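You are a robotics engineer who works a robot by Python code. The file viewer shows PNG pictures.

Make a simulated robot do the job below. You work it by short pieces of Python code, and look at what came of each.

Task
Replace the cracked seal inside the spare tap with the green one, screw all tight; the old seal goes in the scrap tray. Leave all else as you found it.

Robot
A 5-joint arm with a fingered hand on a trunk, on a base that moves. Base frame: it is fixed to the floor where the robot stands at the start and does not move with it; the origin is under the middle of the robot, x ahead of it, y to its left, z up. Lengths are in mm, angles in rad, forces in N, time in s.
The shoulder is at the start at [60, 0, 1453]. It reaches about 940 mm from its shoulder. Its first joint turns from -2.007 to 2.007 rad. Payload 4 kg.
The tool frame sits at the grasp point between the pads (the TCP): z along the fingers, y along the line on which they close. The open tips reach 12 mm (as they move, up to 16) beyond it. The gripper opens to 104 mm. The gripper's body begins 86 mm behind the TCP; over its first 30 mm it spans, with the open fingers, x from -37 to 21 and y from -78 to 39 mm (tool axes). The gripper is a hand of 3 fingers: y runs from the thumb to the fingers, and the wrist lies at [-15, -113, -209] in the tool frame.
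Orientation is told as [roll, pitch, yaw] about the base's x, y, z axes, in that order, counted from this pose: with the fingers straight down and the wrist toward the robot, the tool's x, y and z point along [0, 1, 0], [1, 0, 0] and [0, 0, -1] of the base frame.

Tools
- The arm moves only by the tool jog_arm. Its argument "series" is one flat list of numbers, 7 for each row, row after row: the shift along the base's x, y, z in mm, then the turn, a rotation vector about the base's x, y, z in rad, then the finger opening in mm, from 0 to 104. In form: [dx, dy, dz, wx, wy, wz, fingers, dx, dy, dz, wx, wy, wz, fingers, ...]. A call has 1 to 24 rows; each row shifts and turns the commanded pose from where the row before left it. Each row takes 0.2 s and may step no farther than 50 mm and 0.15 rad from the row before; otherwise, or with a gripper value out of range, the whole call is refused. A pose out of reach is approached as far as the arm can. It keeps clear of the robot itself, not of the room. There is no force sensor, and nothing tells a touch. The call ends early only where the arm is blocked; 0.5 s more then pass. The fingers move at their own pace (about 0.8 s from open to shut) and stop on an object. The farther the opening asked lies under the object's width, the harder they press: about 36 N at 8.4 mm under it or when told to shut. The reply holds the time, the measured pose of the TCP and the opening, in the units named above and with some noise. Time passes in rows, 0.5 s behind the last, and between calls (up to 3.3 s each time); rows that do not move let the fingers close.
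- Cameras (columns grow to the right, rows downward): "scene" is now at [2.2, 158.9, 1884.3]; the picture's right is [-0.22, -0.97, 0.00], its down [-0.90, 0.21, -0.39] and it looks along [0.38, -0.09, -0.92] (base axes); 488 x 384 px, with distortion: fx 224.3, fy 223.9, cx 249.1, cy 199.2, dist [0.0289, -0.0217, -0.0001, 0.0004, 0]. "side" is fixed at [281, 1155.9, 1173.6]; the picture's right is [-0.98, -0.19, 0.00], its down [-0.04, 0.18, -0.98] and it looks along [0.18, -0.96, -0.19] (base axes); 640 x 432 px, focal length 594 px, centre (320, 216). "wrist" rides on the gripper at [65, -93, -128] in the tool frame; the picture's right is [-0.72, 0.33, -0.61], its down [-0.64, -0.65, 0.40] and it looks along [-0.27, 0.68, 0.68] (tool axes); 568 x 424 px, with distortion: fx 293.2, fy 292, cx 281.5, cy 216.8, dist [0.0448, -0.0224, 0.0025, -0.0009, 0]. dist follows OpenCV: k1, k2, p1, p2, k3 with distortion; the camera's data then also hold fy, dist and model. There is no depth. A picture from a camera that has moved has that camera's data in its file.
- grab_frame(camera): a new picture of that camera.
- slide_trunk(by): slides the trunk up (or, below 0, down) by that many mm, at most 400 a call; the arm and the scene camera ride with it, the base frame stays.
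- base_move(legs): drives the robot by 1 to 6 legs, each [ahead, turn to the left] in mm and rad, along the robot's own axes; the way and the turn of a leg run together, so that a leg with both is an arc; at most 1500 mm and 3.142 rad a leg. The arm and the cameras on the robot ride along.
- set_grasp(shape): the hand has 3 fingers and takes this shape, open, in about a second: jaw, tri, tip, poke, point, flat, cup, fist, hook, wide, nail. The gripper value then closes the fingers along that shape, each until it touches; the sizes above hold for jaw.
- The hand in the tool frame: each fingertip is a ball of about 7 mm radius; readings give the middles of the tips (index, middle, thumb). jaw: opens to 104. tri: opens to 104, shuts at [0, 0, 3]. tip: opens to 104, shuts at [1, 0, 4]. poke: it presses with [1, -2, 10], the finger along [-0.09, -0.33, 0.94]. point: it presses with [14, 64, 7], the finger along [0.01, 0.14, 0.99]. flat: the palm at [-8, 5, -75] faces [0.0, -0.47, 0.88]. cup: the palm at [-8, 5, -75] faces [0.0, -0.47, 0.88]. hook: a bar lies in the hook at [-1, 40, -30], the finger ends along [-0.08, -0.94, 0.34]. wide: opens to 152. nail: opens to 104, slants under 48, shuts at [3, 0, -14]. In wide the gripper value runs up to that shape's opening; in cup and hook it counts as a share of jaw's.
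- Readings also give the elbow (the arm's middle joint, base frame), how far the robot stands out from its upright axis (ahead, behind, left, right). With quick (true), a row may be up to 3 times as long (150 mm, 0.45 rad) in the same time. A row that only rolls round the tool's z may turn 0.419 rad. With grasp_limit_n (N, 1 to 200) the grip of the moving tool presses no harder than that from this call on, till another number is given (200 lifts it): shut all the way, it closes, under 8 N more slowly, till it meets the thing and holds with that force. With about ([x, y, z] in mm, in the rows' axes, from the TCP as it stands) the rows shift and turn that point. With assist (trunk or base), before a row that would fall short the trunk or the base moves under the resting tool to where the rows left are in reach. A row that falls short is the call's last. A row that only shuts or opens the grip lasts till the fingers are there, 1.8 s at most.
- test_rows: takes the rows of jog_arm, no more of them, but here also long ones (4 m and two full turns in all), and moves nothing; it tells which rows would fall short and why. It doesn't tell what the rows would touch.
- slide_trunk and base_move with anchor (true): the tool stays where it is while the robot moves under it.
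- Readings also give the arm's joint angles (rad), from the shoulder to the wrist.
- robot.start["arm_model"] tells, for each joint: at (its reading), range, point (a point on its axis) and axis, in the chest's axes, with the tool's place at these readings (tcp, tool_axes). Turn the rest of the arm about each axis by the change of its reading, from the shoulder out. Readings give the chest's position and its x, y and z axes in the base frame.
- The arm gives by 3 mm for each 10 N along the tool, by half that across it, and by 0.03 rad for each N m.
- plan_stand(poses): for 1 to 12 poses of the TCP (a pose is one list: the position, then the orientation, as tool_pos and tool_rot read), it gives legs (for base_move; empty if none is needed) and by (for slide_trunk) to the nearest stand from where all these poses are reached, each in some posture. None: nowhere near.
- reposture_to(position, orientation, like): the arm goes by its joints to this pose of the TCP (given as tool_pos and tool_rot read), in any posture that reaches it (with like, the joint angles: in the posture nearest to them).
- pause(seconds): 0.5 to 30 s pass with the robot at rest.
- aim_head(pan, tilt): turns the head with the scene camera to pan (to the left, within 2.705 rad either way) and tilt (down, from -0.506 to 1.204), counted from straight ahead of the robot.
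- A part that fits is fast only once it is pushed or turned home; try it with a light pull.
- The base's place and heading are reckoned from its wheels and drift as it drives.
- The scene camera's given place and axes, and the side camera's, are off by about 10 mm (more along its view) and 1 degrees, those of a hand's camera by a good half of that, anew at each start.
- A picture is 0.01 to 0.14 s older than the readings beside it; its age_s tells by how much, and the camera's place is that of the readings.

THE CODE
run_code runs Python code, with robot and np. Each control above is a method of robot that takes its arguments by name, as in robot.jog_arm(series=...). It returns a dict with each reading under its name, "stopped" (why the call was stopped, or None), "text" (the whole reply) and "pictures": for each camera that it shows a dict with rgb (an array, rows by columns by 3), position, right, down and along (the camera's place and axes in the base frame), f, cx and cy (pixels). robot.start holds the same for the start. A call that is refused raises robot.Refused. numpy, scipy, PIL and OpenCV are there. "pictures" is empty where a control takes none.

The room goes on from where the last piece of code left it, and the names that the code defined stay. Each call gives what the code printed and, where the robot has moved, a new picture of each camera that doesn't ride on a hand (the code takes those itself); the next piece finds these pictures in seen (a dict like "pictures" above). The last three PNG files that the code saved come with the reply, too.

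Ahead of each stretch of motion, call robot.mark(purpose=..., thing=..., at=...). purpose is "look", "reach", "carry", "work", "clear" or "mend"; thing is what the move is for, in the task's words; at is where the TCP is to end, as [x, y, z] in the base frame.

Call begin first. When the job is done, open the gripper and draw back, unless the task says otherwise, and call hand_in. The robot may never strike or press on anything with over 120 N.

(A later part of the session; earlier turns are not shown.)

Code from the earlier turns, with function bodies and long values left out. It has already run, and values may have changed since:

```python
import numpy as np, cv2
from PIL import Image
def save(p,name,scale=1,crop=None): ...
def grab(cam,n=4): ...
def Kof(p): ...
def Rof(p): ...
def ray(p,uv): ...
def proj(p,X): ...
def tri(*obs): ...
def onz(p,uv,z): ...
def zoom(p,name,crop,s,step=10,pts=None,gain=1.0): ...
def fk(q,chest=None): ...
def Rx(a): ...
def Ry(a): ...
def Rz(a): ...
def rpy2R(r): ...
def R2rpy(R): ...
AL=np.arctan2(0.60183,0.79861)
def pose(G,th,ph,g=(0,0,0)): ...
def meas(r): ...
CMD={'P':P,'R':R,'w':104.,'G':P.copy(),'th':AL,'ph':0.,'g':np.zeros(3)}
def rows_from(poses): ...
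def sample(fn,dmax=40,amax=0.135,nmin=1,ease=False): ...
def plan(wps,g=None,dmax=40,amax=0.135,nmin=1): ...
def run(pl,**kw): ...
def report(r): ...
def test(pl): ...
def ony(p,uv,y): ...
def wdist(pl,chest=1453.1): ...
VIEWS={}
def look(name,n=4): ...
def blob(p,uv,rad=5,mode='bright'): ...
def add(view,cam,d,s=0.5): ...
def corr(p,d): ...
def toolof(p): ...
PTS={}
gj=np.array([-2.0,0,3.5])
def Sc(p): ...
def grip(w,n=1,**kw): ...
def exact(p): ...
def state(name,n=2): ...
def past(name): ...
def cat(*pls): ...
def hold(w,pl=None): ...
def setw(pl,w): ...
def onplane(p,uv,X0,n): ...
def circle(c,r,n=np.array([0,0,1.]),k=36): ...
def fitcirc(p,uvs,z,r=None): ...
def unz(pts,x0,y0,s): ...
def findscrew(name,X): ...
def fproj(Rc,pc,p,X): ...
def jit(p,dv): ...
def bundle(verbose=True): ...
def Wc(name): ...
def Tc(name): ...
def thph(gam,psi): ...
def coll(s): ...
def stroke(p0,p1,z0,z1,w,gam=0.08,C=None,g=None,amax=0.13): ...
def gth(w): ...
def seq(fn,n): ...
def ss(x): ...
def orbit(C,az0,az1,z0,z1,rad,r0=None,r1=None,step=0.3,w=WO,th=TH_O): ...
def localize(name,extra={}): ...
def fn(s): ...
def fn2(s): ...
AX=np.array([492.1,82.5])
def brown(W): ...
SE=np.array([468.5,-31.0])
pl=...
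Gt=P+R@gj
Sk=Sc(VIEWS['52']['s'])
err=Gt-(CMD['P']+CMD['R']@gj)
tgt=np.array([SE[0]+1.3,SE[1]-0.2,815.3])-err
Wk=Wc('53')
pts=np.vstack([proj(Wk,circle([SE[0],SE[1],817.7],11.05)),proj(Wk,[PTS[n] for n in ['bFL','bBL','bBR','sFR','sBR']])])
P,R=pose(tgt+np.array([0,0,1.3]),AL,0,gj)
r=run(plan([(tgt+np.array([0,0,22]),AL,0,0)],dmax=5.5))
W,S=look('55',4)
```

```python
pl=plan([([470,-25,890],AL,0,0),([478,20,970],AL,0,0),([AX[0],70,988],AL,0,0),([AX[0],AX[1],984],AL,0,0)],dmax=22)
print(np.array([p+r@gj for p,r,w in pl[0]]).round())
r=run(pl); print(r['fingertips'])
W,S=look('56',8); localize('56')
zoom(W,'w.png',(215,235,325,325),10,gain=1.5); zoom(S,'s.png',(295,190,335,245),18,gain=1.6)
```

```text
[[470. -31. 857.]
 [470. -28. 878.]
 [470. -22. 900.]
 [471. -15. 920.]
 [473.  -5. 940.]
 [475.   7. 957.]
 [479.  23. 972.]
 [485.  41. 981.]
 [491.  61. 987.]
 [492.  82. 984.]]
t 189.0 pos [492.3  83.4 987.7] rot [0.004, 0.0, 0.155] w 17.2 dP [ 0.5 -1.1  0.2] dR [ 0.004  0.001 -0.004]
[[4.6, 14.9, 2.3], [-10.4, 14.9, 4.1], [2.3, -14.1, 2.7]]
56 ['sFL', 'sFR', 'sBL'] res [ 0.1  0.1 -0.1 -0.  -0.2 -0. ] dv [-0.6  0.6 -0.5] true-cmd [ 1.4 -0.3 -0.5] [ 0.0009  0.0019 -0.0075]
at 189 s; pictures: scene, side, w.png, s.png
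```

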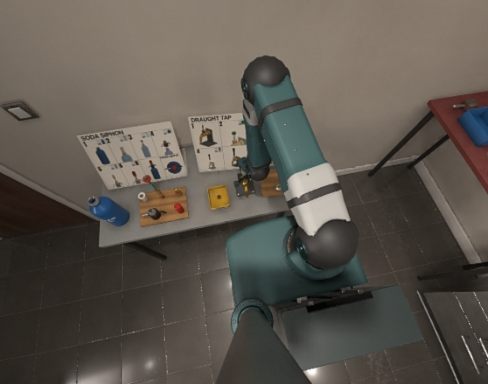

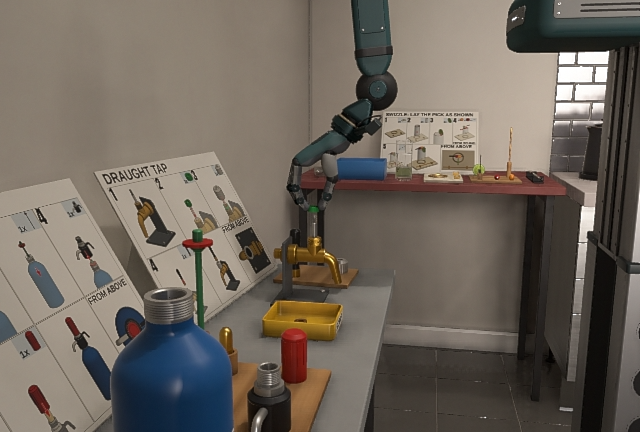

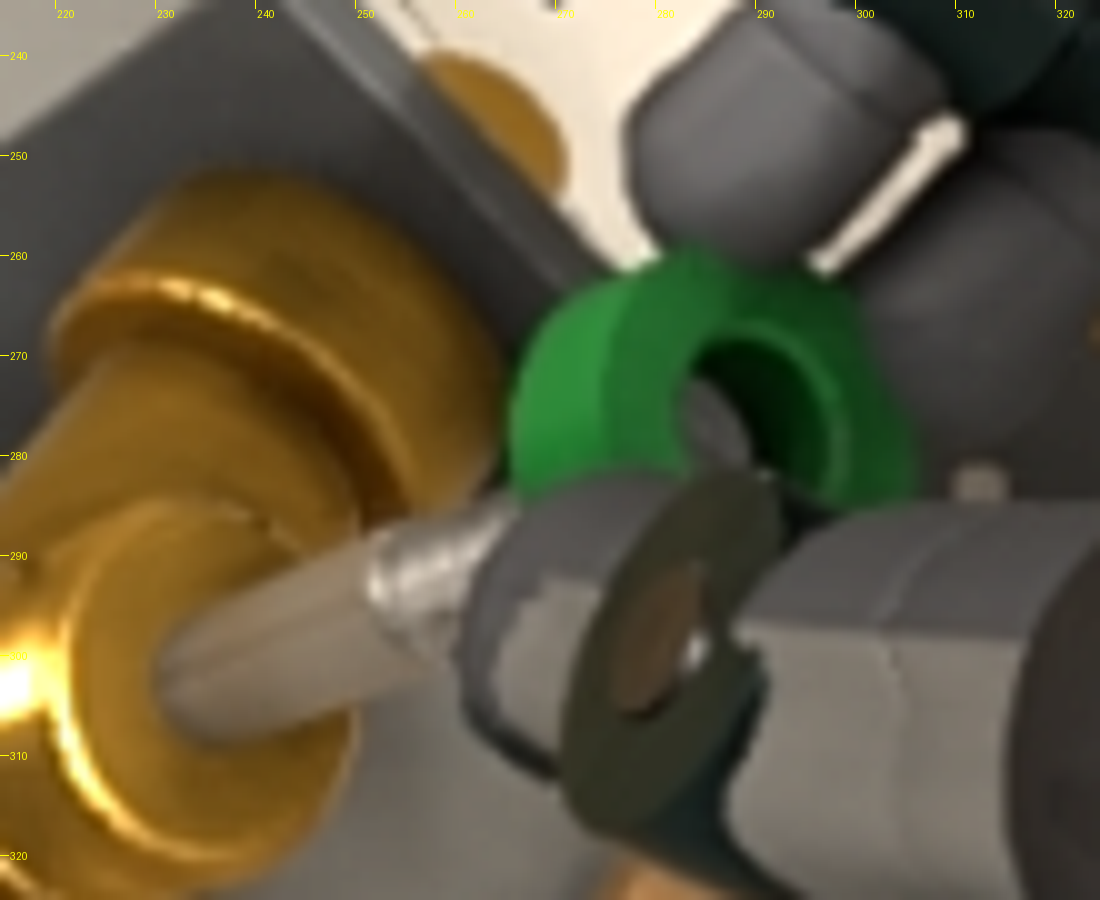

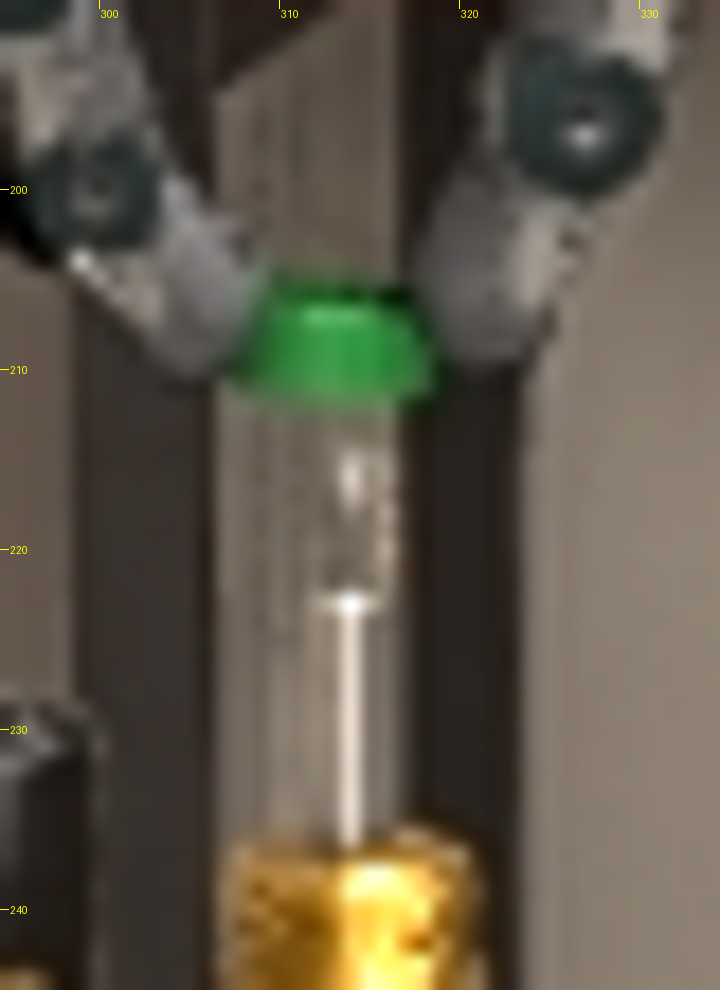

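```python
Wk=Wc('56'); Sk=Sc(VIEWS['56']['s'])
zt=ony(Sk,(313,206.0),82.5); zb=ony(Sk,(313,211.3),82.5); print(zt,zb,ony(Sk,(314,218),82.5))
U=lambda p:unz(p,215,235,10)
zT=(zt[2]+zb[2])/2+4.9; zB=zT-9.8
print('top outer',fitcirc(Wk,U([(612,330),(602,400),(608,460),(640,272),(918,470),(905,420)]),zT,11.05))
print('hole',fitcirc(Wk,U([(672,410),(690,362),(735,338),(790,365),(825,425),(832,480)]),zT-0.7,5.3))
print('bottom',fitcirc(Wk,U([(510,420),(520,360),(560,302),(516,480)]),zB,11.05))
print('neck',fitcirc(Wk,U([(66,700),(80,600),(140,520),(200,500),(90,790),(200,857),(300,825),(355,730)]),924.8))
print('stem base',fitcirc(Wk,U([(157,680),(175,630),(175,725),(230,745)]),925,4.6))
print('stem top pred',proj(Wk,[[AX[0],AX[1],967.3]]), Tc('56')[0])
```

```text
[494.   82.5 983.5] [494.   82.5 973.4] [492.1  82.5 960.7]
top outer (array([494.83041116,  82.06740311]), np.float64(0.24046813275631784))
hole (array([494.83886968,  82.20313336]), np.float64(0.4688811011119798))
bottom (array([496.25892542,  82.05211912]), np.float64(0.06176761091704819))
neck (array([492.72804728,  82.19242932,  11.62304643]), np.float64(0.44526926028016156))
stem base (array([492.63643862,  82.03763097]), np.float64(0.13588803749049116))
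stem top pred [[271.25188797 287.6087397 ]] [493.24944328  84.22194695 986.96145698]
at 189 s; pictures: none, as the robot has not moved
```

```python
CG=np.array([AX[0]-2.3,AX[1]+0.1])
r=run(plan([([CG[0],CG[1],982],AL,0,0),([CG[0],CG[1],966],AL,0,0)],dmax=3.2))
W,S=look('57',5); localize('57')
zoom(W,'w.png',(215,235,325,325),10,gain=1.5); zoom(S,'s.png',(295,190,335,245),18,gain=1.6)
```

```text
t 190.7 pos [489.2  84.3 971. ] rot [0.005, -0.002, 0.155] w 16.9 dP [-0.3 -0.3  1.5] dR [ 0.005 -0.001 -0.005]
57 ['sFL', 'sFR', 'sBL'] res [ 0.   0.  -0.1 -0.1 -0.1  0.1] dv [-0.4  0.3 -0.4] true-cmd [-0.5  0.8  0.8] [ 0.0011 -0.0005 -0.0081]
at 191 s; pictures: scene, side, w.png, s.png
```

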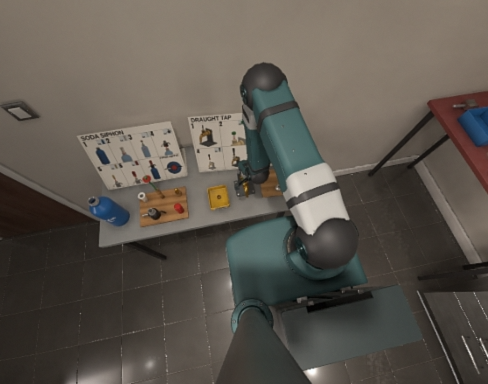

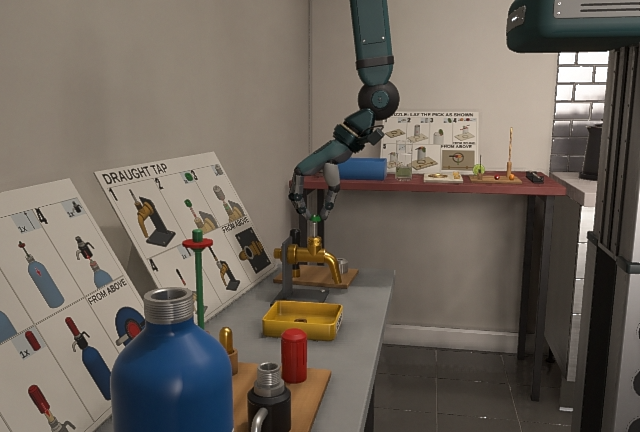

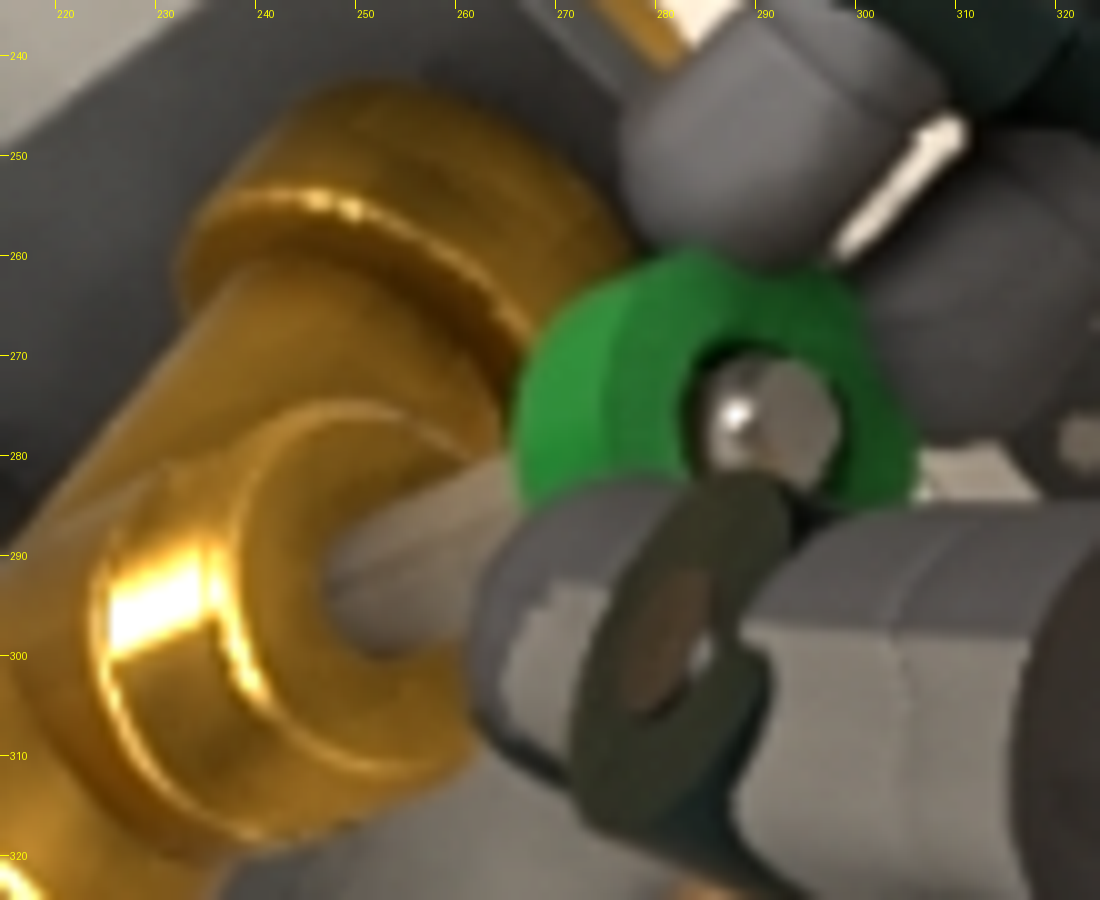

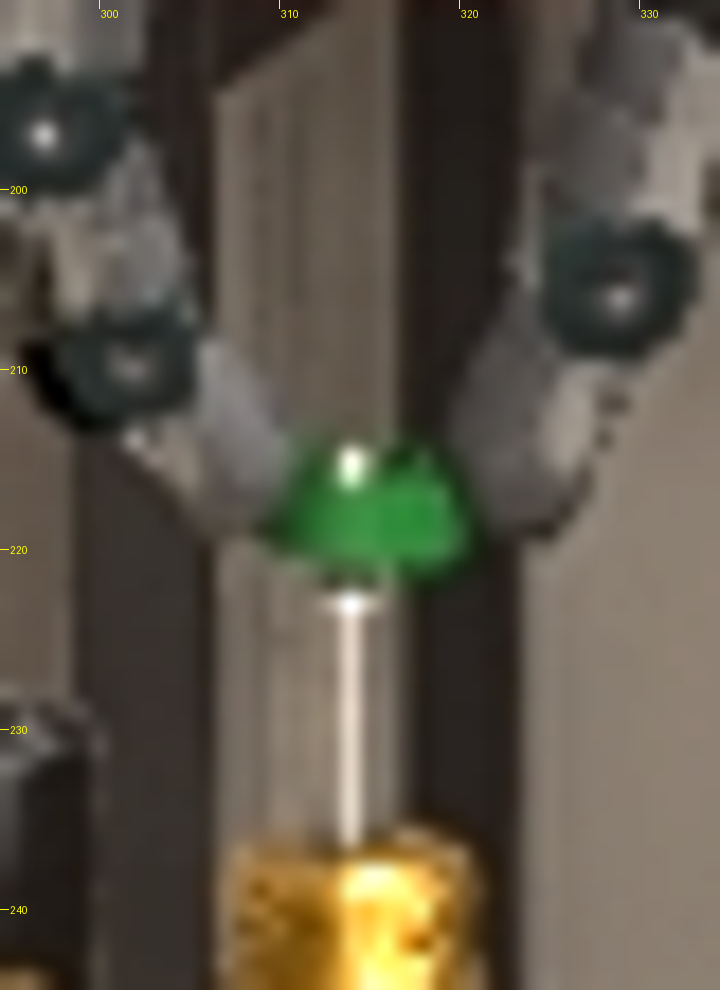

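```python
r=run(plan([([CG[0]+0.9,CG[1]-0.4,958],AL,0,0),([CG[0]+1.1,CG[1]-0.4,932.0],AL,0,0)],dmax=4.5))
W,S=look('58',5); localize('58')
zoom(W,'w.png',(215,235,325,325),10,gain=1.5); zoom(S,'s.png',(295,205,335,255),18,gain=1.6)
```

```text
t 192.8 pos [490.   83.9 936.3] rot [0.004, -0.001, 0.151] w 16.9 dP [-0.6 -0.3  0.8] dR [ 0.004 -0.    -0.008]
58 ['sFL', 'sFR', 'sBL'] res [ 0.1  0.  -0.1 -0.2  0.1  0. ] dv [ 1.3 -0.1  0.3] true-cmd [-0.  -0.4  0.1] [ 0.0017 -0.0009 -0.0074]
at 193 s; pictures: scene, side, w.png, s.png
```

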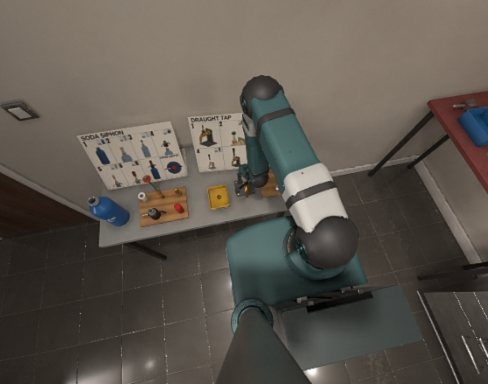

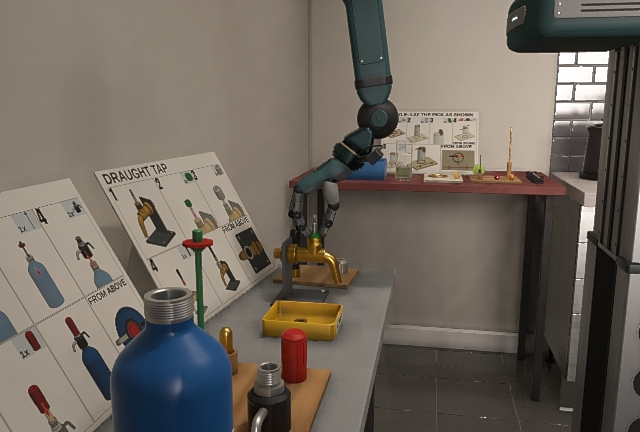

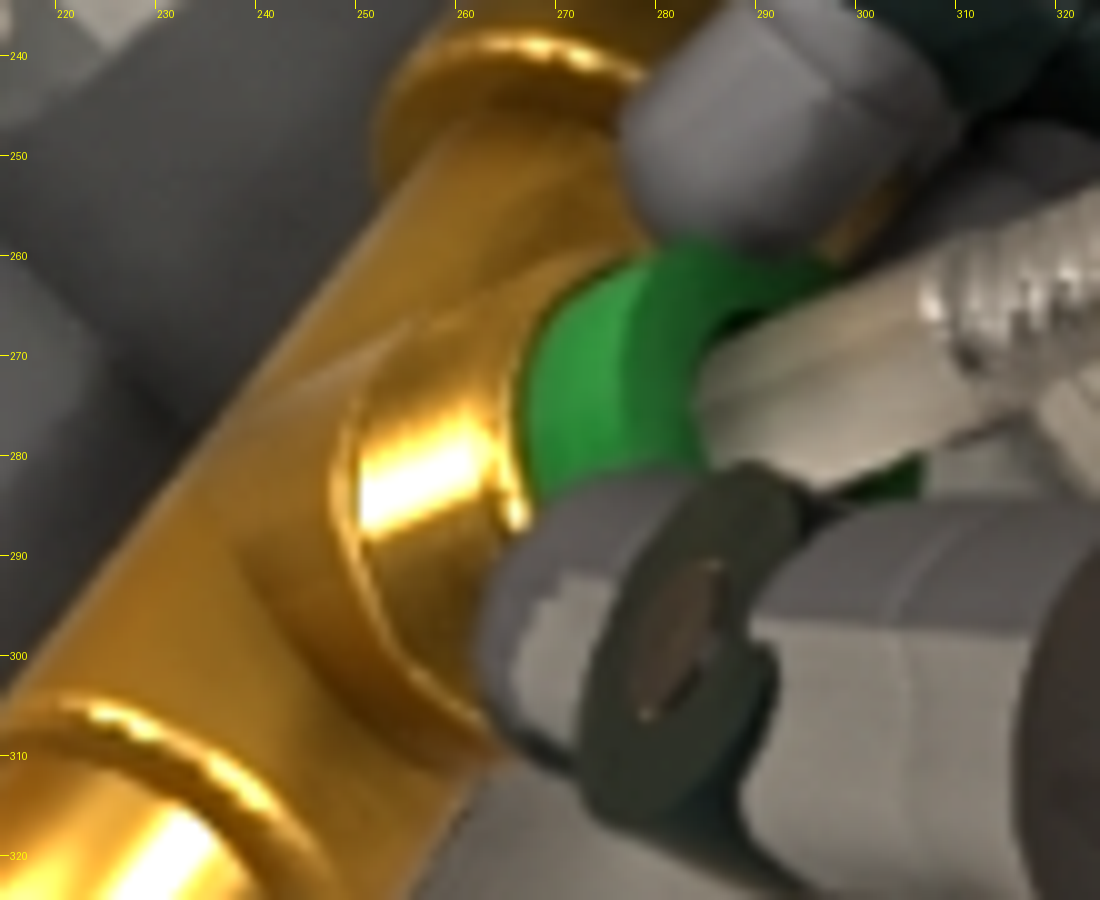

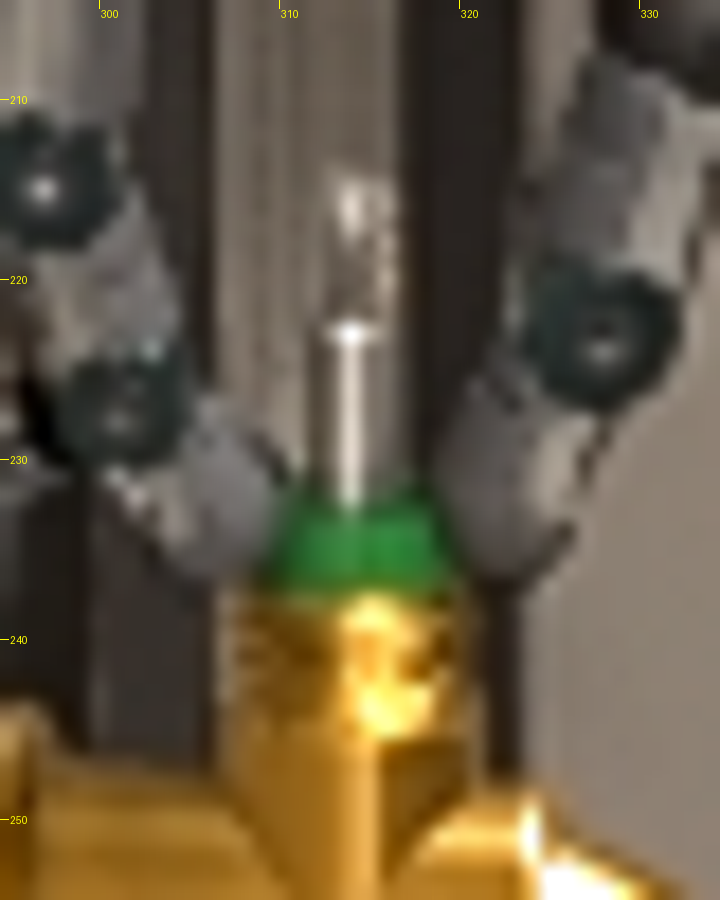

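```python
robot.mark(purpose='work',thing='green seal (press home)',at=[491,84,932])
r=run(plan([([CG[0]+1.1,CG[1]-0.4,928.5],AL,0,0)],nmin=2),grasp_limit_n=18)
robot.mark(purpose='clear',thing='green seal on the neck',at=[492,84,985])
P,R=pose([CG[0]+1.5,CG[1]-0.4,931.5],AL,0,gj)
r=run(([(P,R,38)],{}))
W,S=look('59',8); localize('59')
a=np.hstack([VIEWS['46']['s']['rgb'][222:250,300:328],S['rgb'][222:250,300:328]]).astype(float)*1.6
Image.fromarray(np.clip(a,0,255).astype(np.uint8)).resize((56*20,28*20),Image.BICUBIC).save('s.png')
a=np.hstack([VIEWS['46']['w']['rgb'][245:320,240:320],W['rgb'][245:320,240:320]]).astype(float)*1.5
Image.fromarray(np.clip(a,0,255).astype(np.uint8)).resize((160*8,75*8),Image.BICUBIC).save('w.png')
```

```text
t 193.5 pos [490.7  84.3 936. ] rot [0.004, -0.005, 0.154] w 16.7 dP [0.1 0.1 4. ] dR [ 0.005 -0.004 -0.005]
t 194.1 pos [490.1  84.3 934.2] rot [0.003, -0.001, 0.152] w 20.2 dP [-0.9  0.1 -0.8] dR [ 0.003 -0.001 -0.007]
59 ['sFL', 'sFR', 'sBL'] res [ 0.1  0.1  0.  -0.3  0.  -0.1] dv [1.6 0.6 0.3] true-cmd [-1.3 -0.9 -1.8] [ 0.0039  0.0006 -0.0088]
at 194 s; pictures: scene, side, s.png, w.png
```

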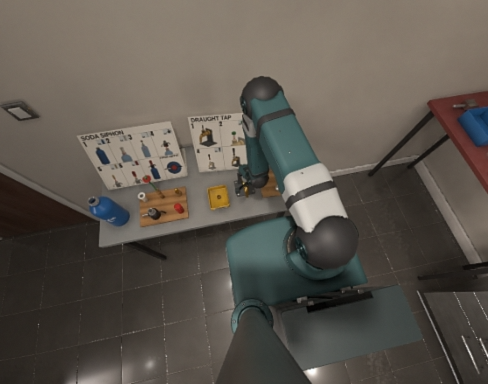

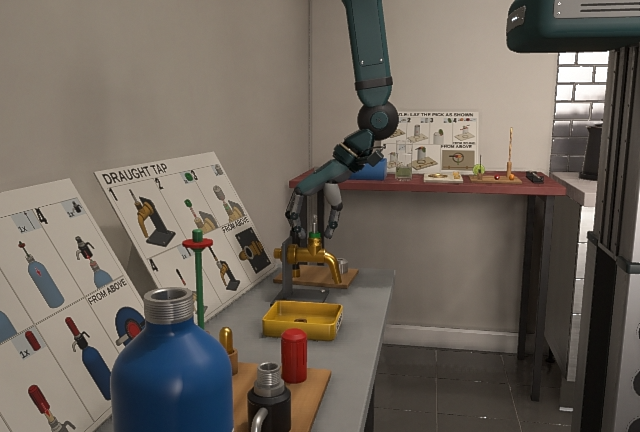

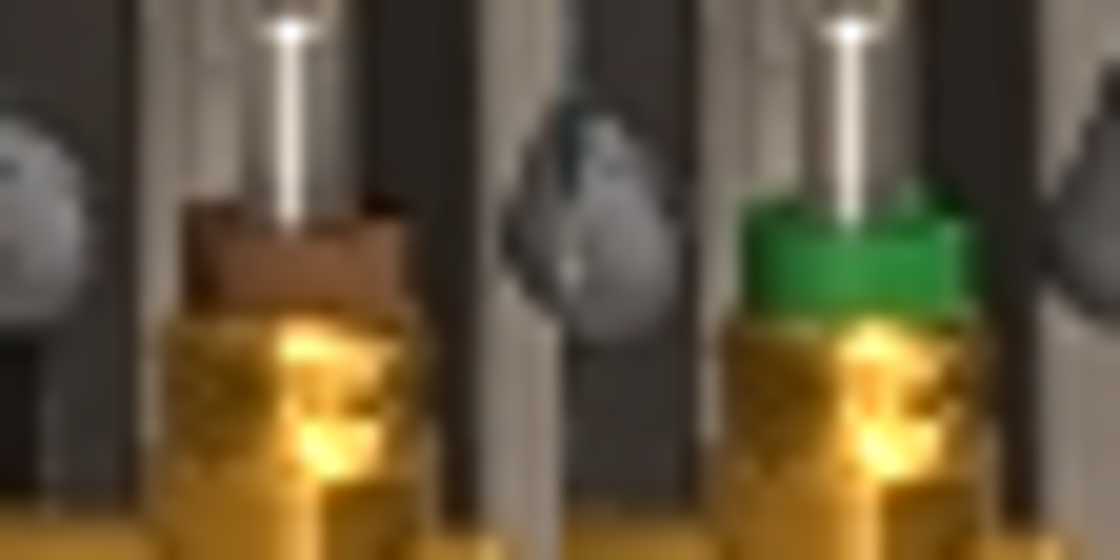

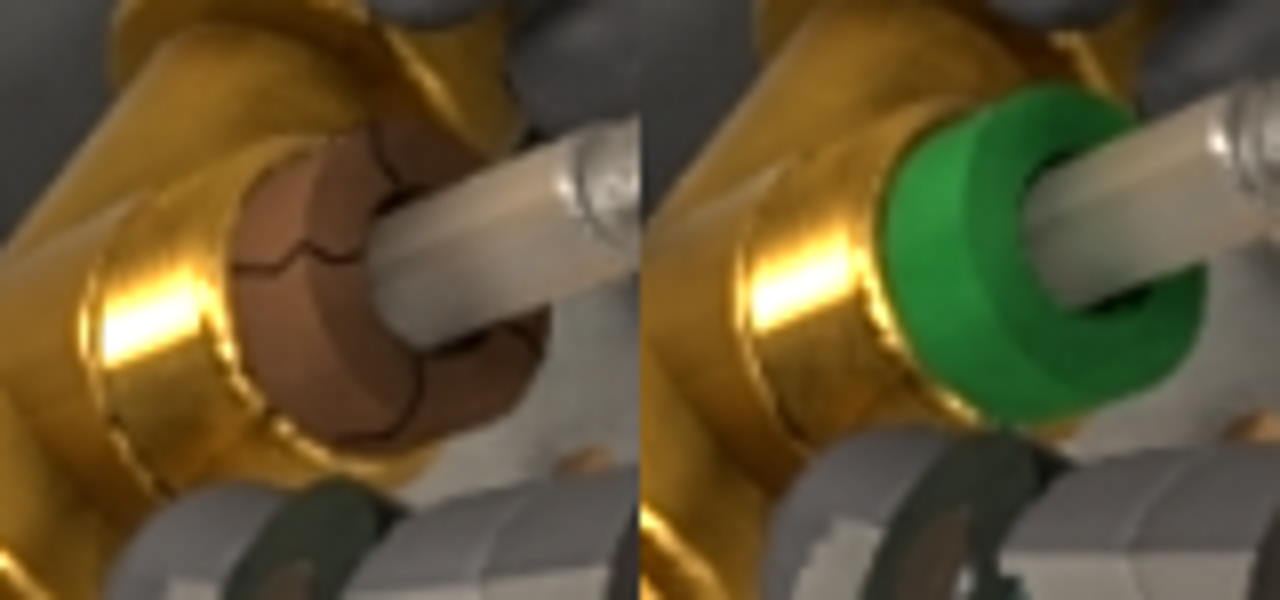

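```python
r=run(setw(plan([([AX[0],AX[1],980],AL,0,44)],dmax=25),44))
robot.mark(purpose='reach',thing='knurled collar on the board',at=[469,-88,826])
pl=plan([([486,35,982],AL,0,50),([475,-55,930],AL,0,52),([468.5,-90.5,880],AL,0,52),([468.5,-90.5,852],AL,0,52)],dmax=28)
r=run(pl)
W,S=look('60',6); Wk=Wc('60')
pts=np.vstack([proj(Wk,circle([468.5,-90.5,809],17.5)),proj(Wk,[PTS[n] for n in ['bFL','bBL','bBR','bFR','sFR','sBR','cardBR']])])
zoom(W,'w.png',(20,100,360,410),3,step=20,gain=1.3,pts=pts); zoom(W,'w2.png',(210,250,320,340),10,gain=1.4); zoom(S,'s.png',(300,230,375,295),11,gain=1.5)
```

```text
t 195.2 pos [490.   85.1 983.4] rot [0.005, -0.001, 0.154] w 44.6 dP [-1.8  0.6 -0.1] dR [ 0.005 -0.    -0.005]
t 197.5 pos [468.6 -88.5 852.5] rot [0.004, -0.004, -0.255] w 50.3 dP [-0.4  0.1 -3. ] dR [ 0.003 -0.005 -0.006]
at 197 s; pictures: scene, side, w.png, w2.png, s.png
```

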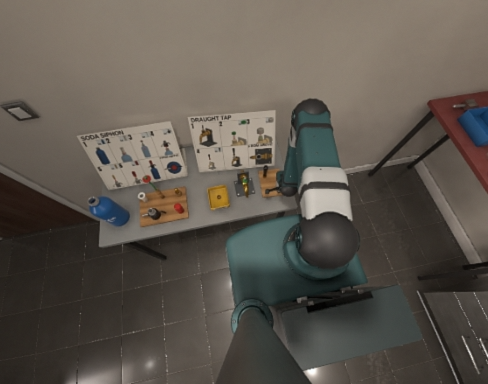

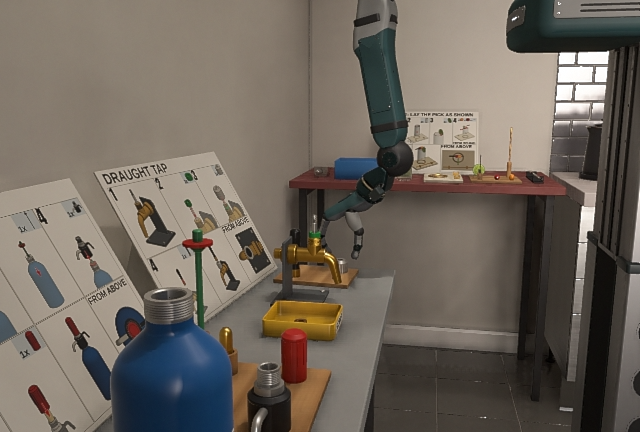

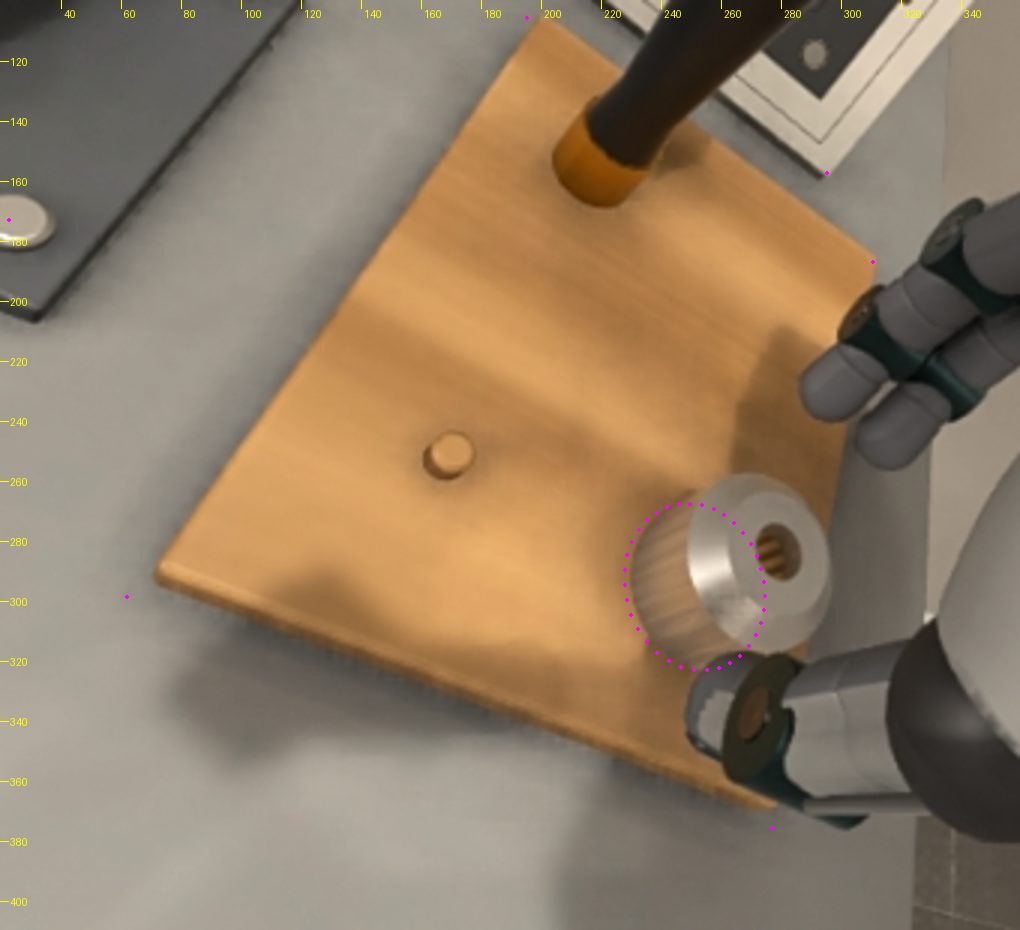

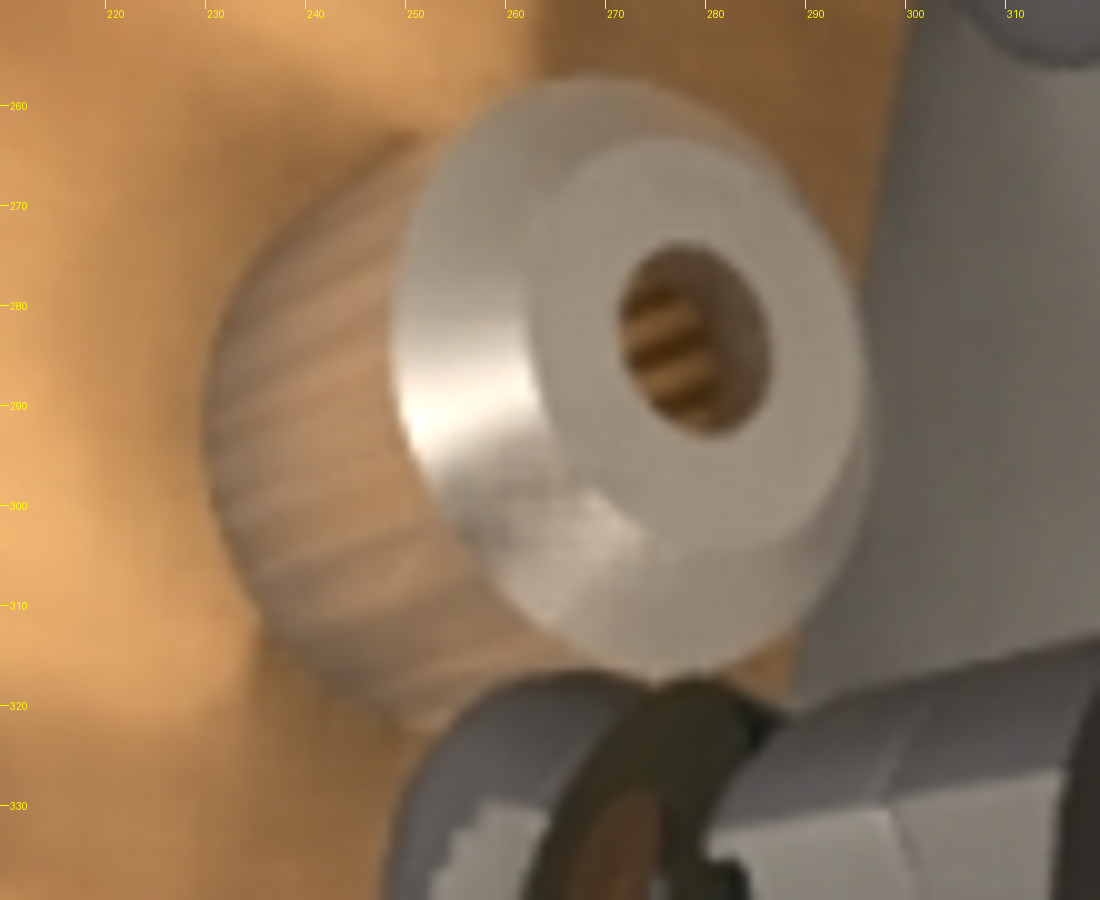

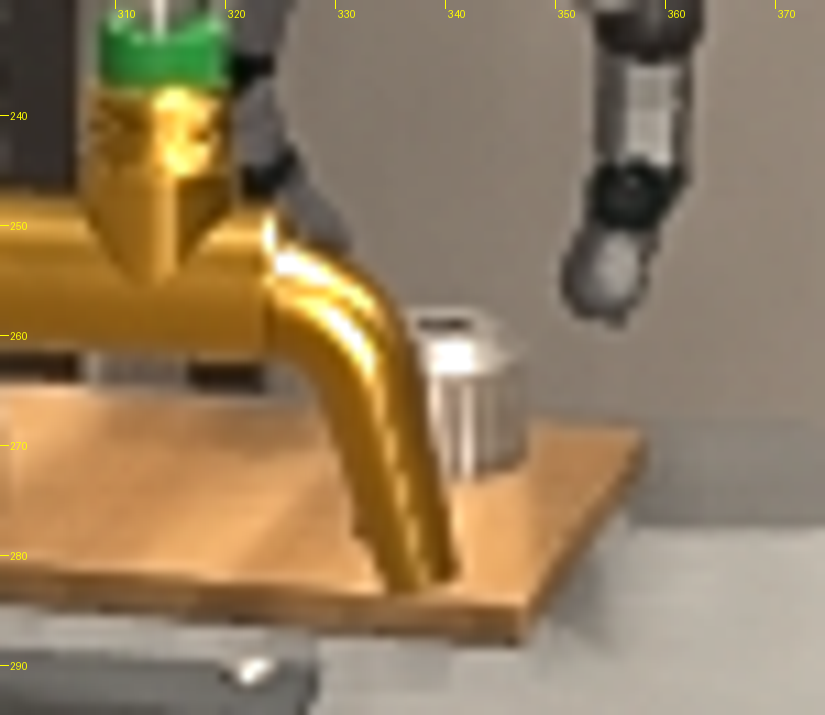

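```python
localize('60',dict(cardBR=(293.5,158.5),cs2=(290.8,117.3),pFR=(32.3,203.8)))
Wk=Wc('60'); U=lambda p:unz(p,210,250,10)
c1=fitcirc(Wk,U([(392,340),(410,220),(480,112),(590,76),(700,110),(860,560),(790,640),(660,682),(520,612),(430,490)]),831.6)
c2=fitcirc(Wk,U([(250,245),(208,350),(201,440),(225,560),(300,665),(400,728)]),809)
h=onz(Wk,U([(695,340)])[0],837.5); print(c1,c2,h, ony(Sc(VIEWS['60']['s']),(340,258.9),-91))
fb=unz([(553,150),(558,178),(580,200),(605,207),(628,198)],20,100,3); print('handle base',fitcirc(Wk,fb,808.5,10.2))
P,R=Tc('60'); err=P+R@gj-(CMD['P']+CMD['R']@gj); print(err)
```

```text
60 ['cardBR', 'cs2', 'pFR'] res [ 1.1 -0.6 -0.5  0.6 -0.2 -0.1] dv [-0.5  0.4  1.2] true-cmd [-1.   0.4 -2.9] [ 0.0006 -0.0022 -0.0066]
(array([468.69907371, -92.21445378,  17.84629242]), np.float64(0.4386342477069398)) (array([469.81392587, -92.69455905,  18.58712413]), np.float64(0.20774620028770485)) [468.4 -91.2 837.5] [468.  -91.  836.8]
handle base (array([558.52848271, -38.23887656]), np.float64(0.595183799451954))
[-1.02994976  0.44754466 -2.89594854]
at 197 s; pictures: none, as the robot has not moved
```

```python
tg=np.array([468.6+1.0,-91.6-0.3,823.5])-err*np.array([1,1,0.5])
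r=run(plan([(tg,AL,0,46)],dmax=10))
r=run(cat(hold(0),hold(0)),grasp_limit_n=14)
W,S=look('61',3); zoom(W,'w0.png',(220,215,350,340),7,gain=1.4)
robot.mark(purpose='carry',thing='knurled collar (onto the stem)',at=[493,84,934])
pl=plan([(tg+[0,0,30],AL,0,0),([476,-45,940],AL,0,0),([486,30,992],AL,0,0),([AX[0]+.5,AX[1],992],AL,0,0)],dmax=24)
print(np.array([p+r@gj for p,r,w in pl[0]]).round())
r=run(pl); print(r['fingertips'])
W,S=look('62',8); localize('62')
zoom(W,'w.png',(205,230,335,330),9,gain=1.5); zoom(S,'s.png',(290,180,340,245),15,gain=1.6)
```

```text
t 198.4 pos [470.8 -89.  827.4] rot [0.003, -0.004, -0.256] w 46.8 dP [-0.3  1.4 -1. ] dR [ 0.002 -0.005 -0.004]
t 199.9 pos [470.8 -89.  827.6] rot [0.003, -0.004, -0.256] w 29.9 dP [-0.3  1.4 -0.8] dR [ 0.002 -0.005 -0.004]
[[471. -92. 848.]
 [471. -90. 871.]
 [472. -81. 892.]
 [473. -69. 911.]
 [475. -54. 929.]
 [477. -39. 946.]
 [479. -23. 963.]
 [481.  -6. 978.]
 [484.  14. 989.]
 [487.  37. 992.]
 [490.  60. 992.]
 [493.  82. 992.]]
t 202.7 pos [493.2  83.1 995.6] rot [-0.001, 0.0, 0.157] w 28.2 dP [ 0.9 -1.4  0.1] dR [-0.001 -0.    -0.002]
[[6.3, 18.6, 3.8], [-10.5, 19.5, 3.9], [-0.8, -22.9, 3.3]]
62 ['sFL', 'sFR', 'sBL'] res [-0.2  0.1  0.2  0.   0.1 -0.2] dv [0.1 0.1 0.3] true-cmd [ 0.5 -2.1  0.4] [-0.0041  0.0034 -0.0038]
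at 203 s; pictures: scene, side, w0.png, w.png, s.png
```

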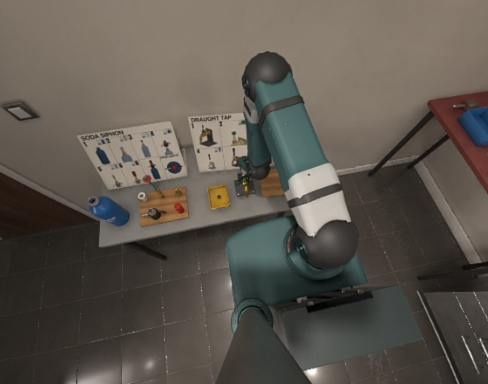

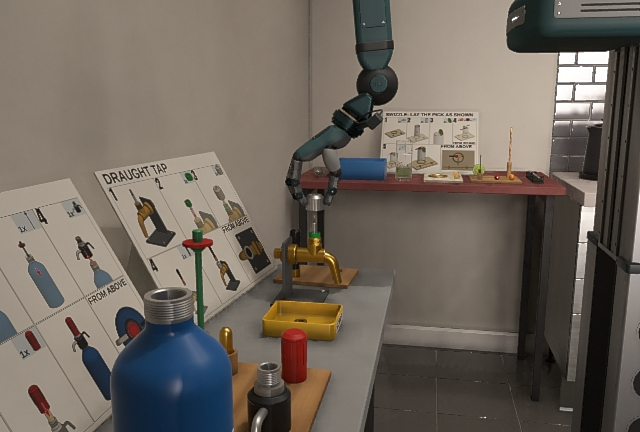

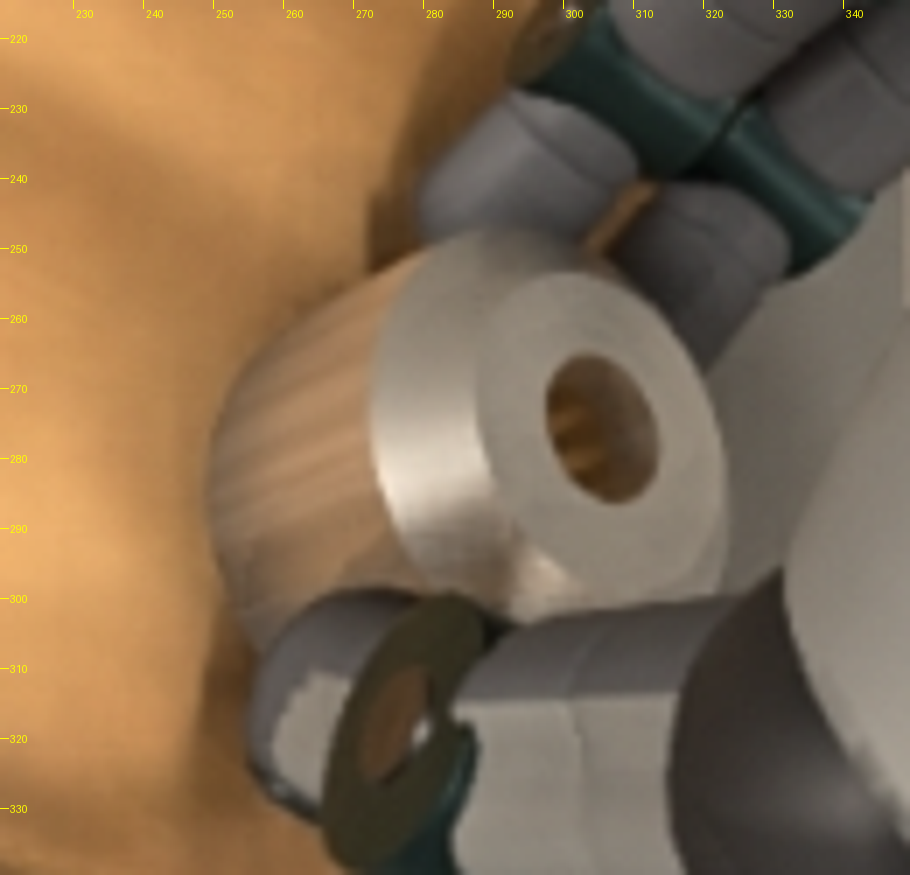

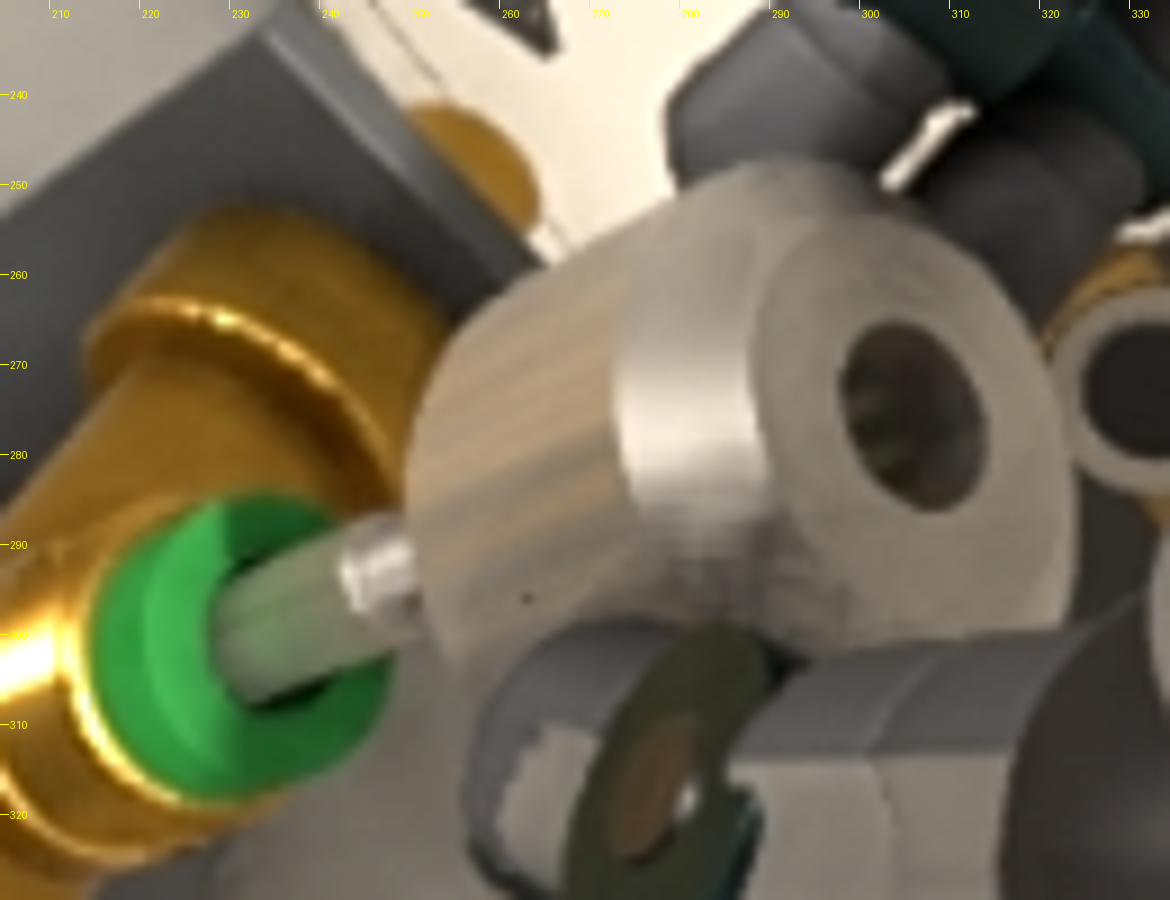

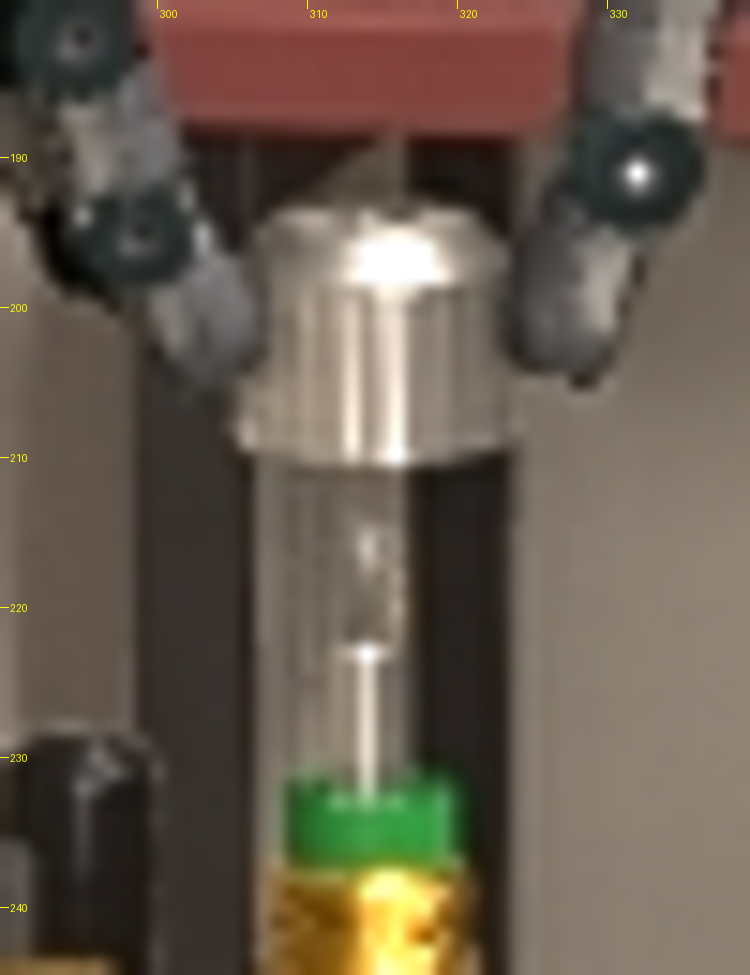

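```python
Wk=Wc('62'); Sk=Sc(VIEWS['62']['s'])
zt=ony(Sk,(314.6,193.9),81); zb=ony(Sk,(314.2,209.2),81); print(zt,zb)
U=lambda p:unz(p,205,230,9)
print('hole',onz(Wk,U([(912,417)])[0],zt[2]))
print('edge',fitcirc(Wk,U([(613,370),(630,265),(690,190),(785,156),(625,470),(660,550)]),zt[2]-5.6,17.6))
print('bottom',fitcirc(Wk,U([(460,330),(418,410),(404,500),(415,590),(450,670)]),zb[2],17.5))
print('seal top',fitcirc(Wk,U([(143,630),(160,550),(205,508),(265,492),(165,720),(230,775),(340,765),(390,680)]),934.3))
print('seal bot',fitcirc(Wk,U([(90,650),(105,575),(105,720),(155,783),(220,803)]),924.8,11.05))
```

```text
[ 491.3   81.  1006.2] [492.   81.  977.2]
hole [ 491.1   79.8 1006.2]
edge (array([492.07801442,  79.33977311]), np.float64(0.46748730429660057))
bottom (array([492.54463653,  78.71740708]), np.float64(0.10236929099151482))
seal top (array([492.17424636,  81.91696747,  10.79225582]), np.float64(0.1820274524605079))
seal bot (array([493.05567818,  81.7158732 ]), np.float64(0.20699921296697887))
at 203 s; pictures: none, as the robot has not moved
```

```python
CG=np.array([AX[0]+1.0,AX[1]+2.5])
r=run(plan([([CG[0],CG[1],980],AL,0,0),([CG[0],CG[1],962],AL,0,0)],dmax=6))
W,S=look('63',5); localize('63')
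Wk=Wc('63'); Sk=Sc(S)
zoom(W,'w.png',(205,230,335,330),9,gain=1.5); zoom(S,'s.png',(290,190,340,255),15,gain=1.6)
```

```text
t 204.2 pos [492.3  85.5 966.6] rot [0.003, 0.002, 0.16] w 28.2 dP [-0.5 -1.5  1.1] dR [ 0.003  0.002 -0.004]
63 ['sFL', 'sFR', 'sBL'] res [ 0.   0.1  0.  -0.1  0.1  0. ] dv [ 0.5 -0.3  0.1] true-cmd [0.  0.  0.5] [ 0.0014  0.0037 -0.0089]
at 204 s; pictures: scene, side, w.png, s.png
```

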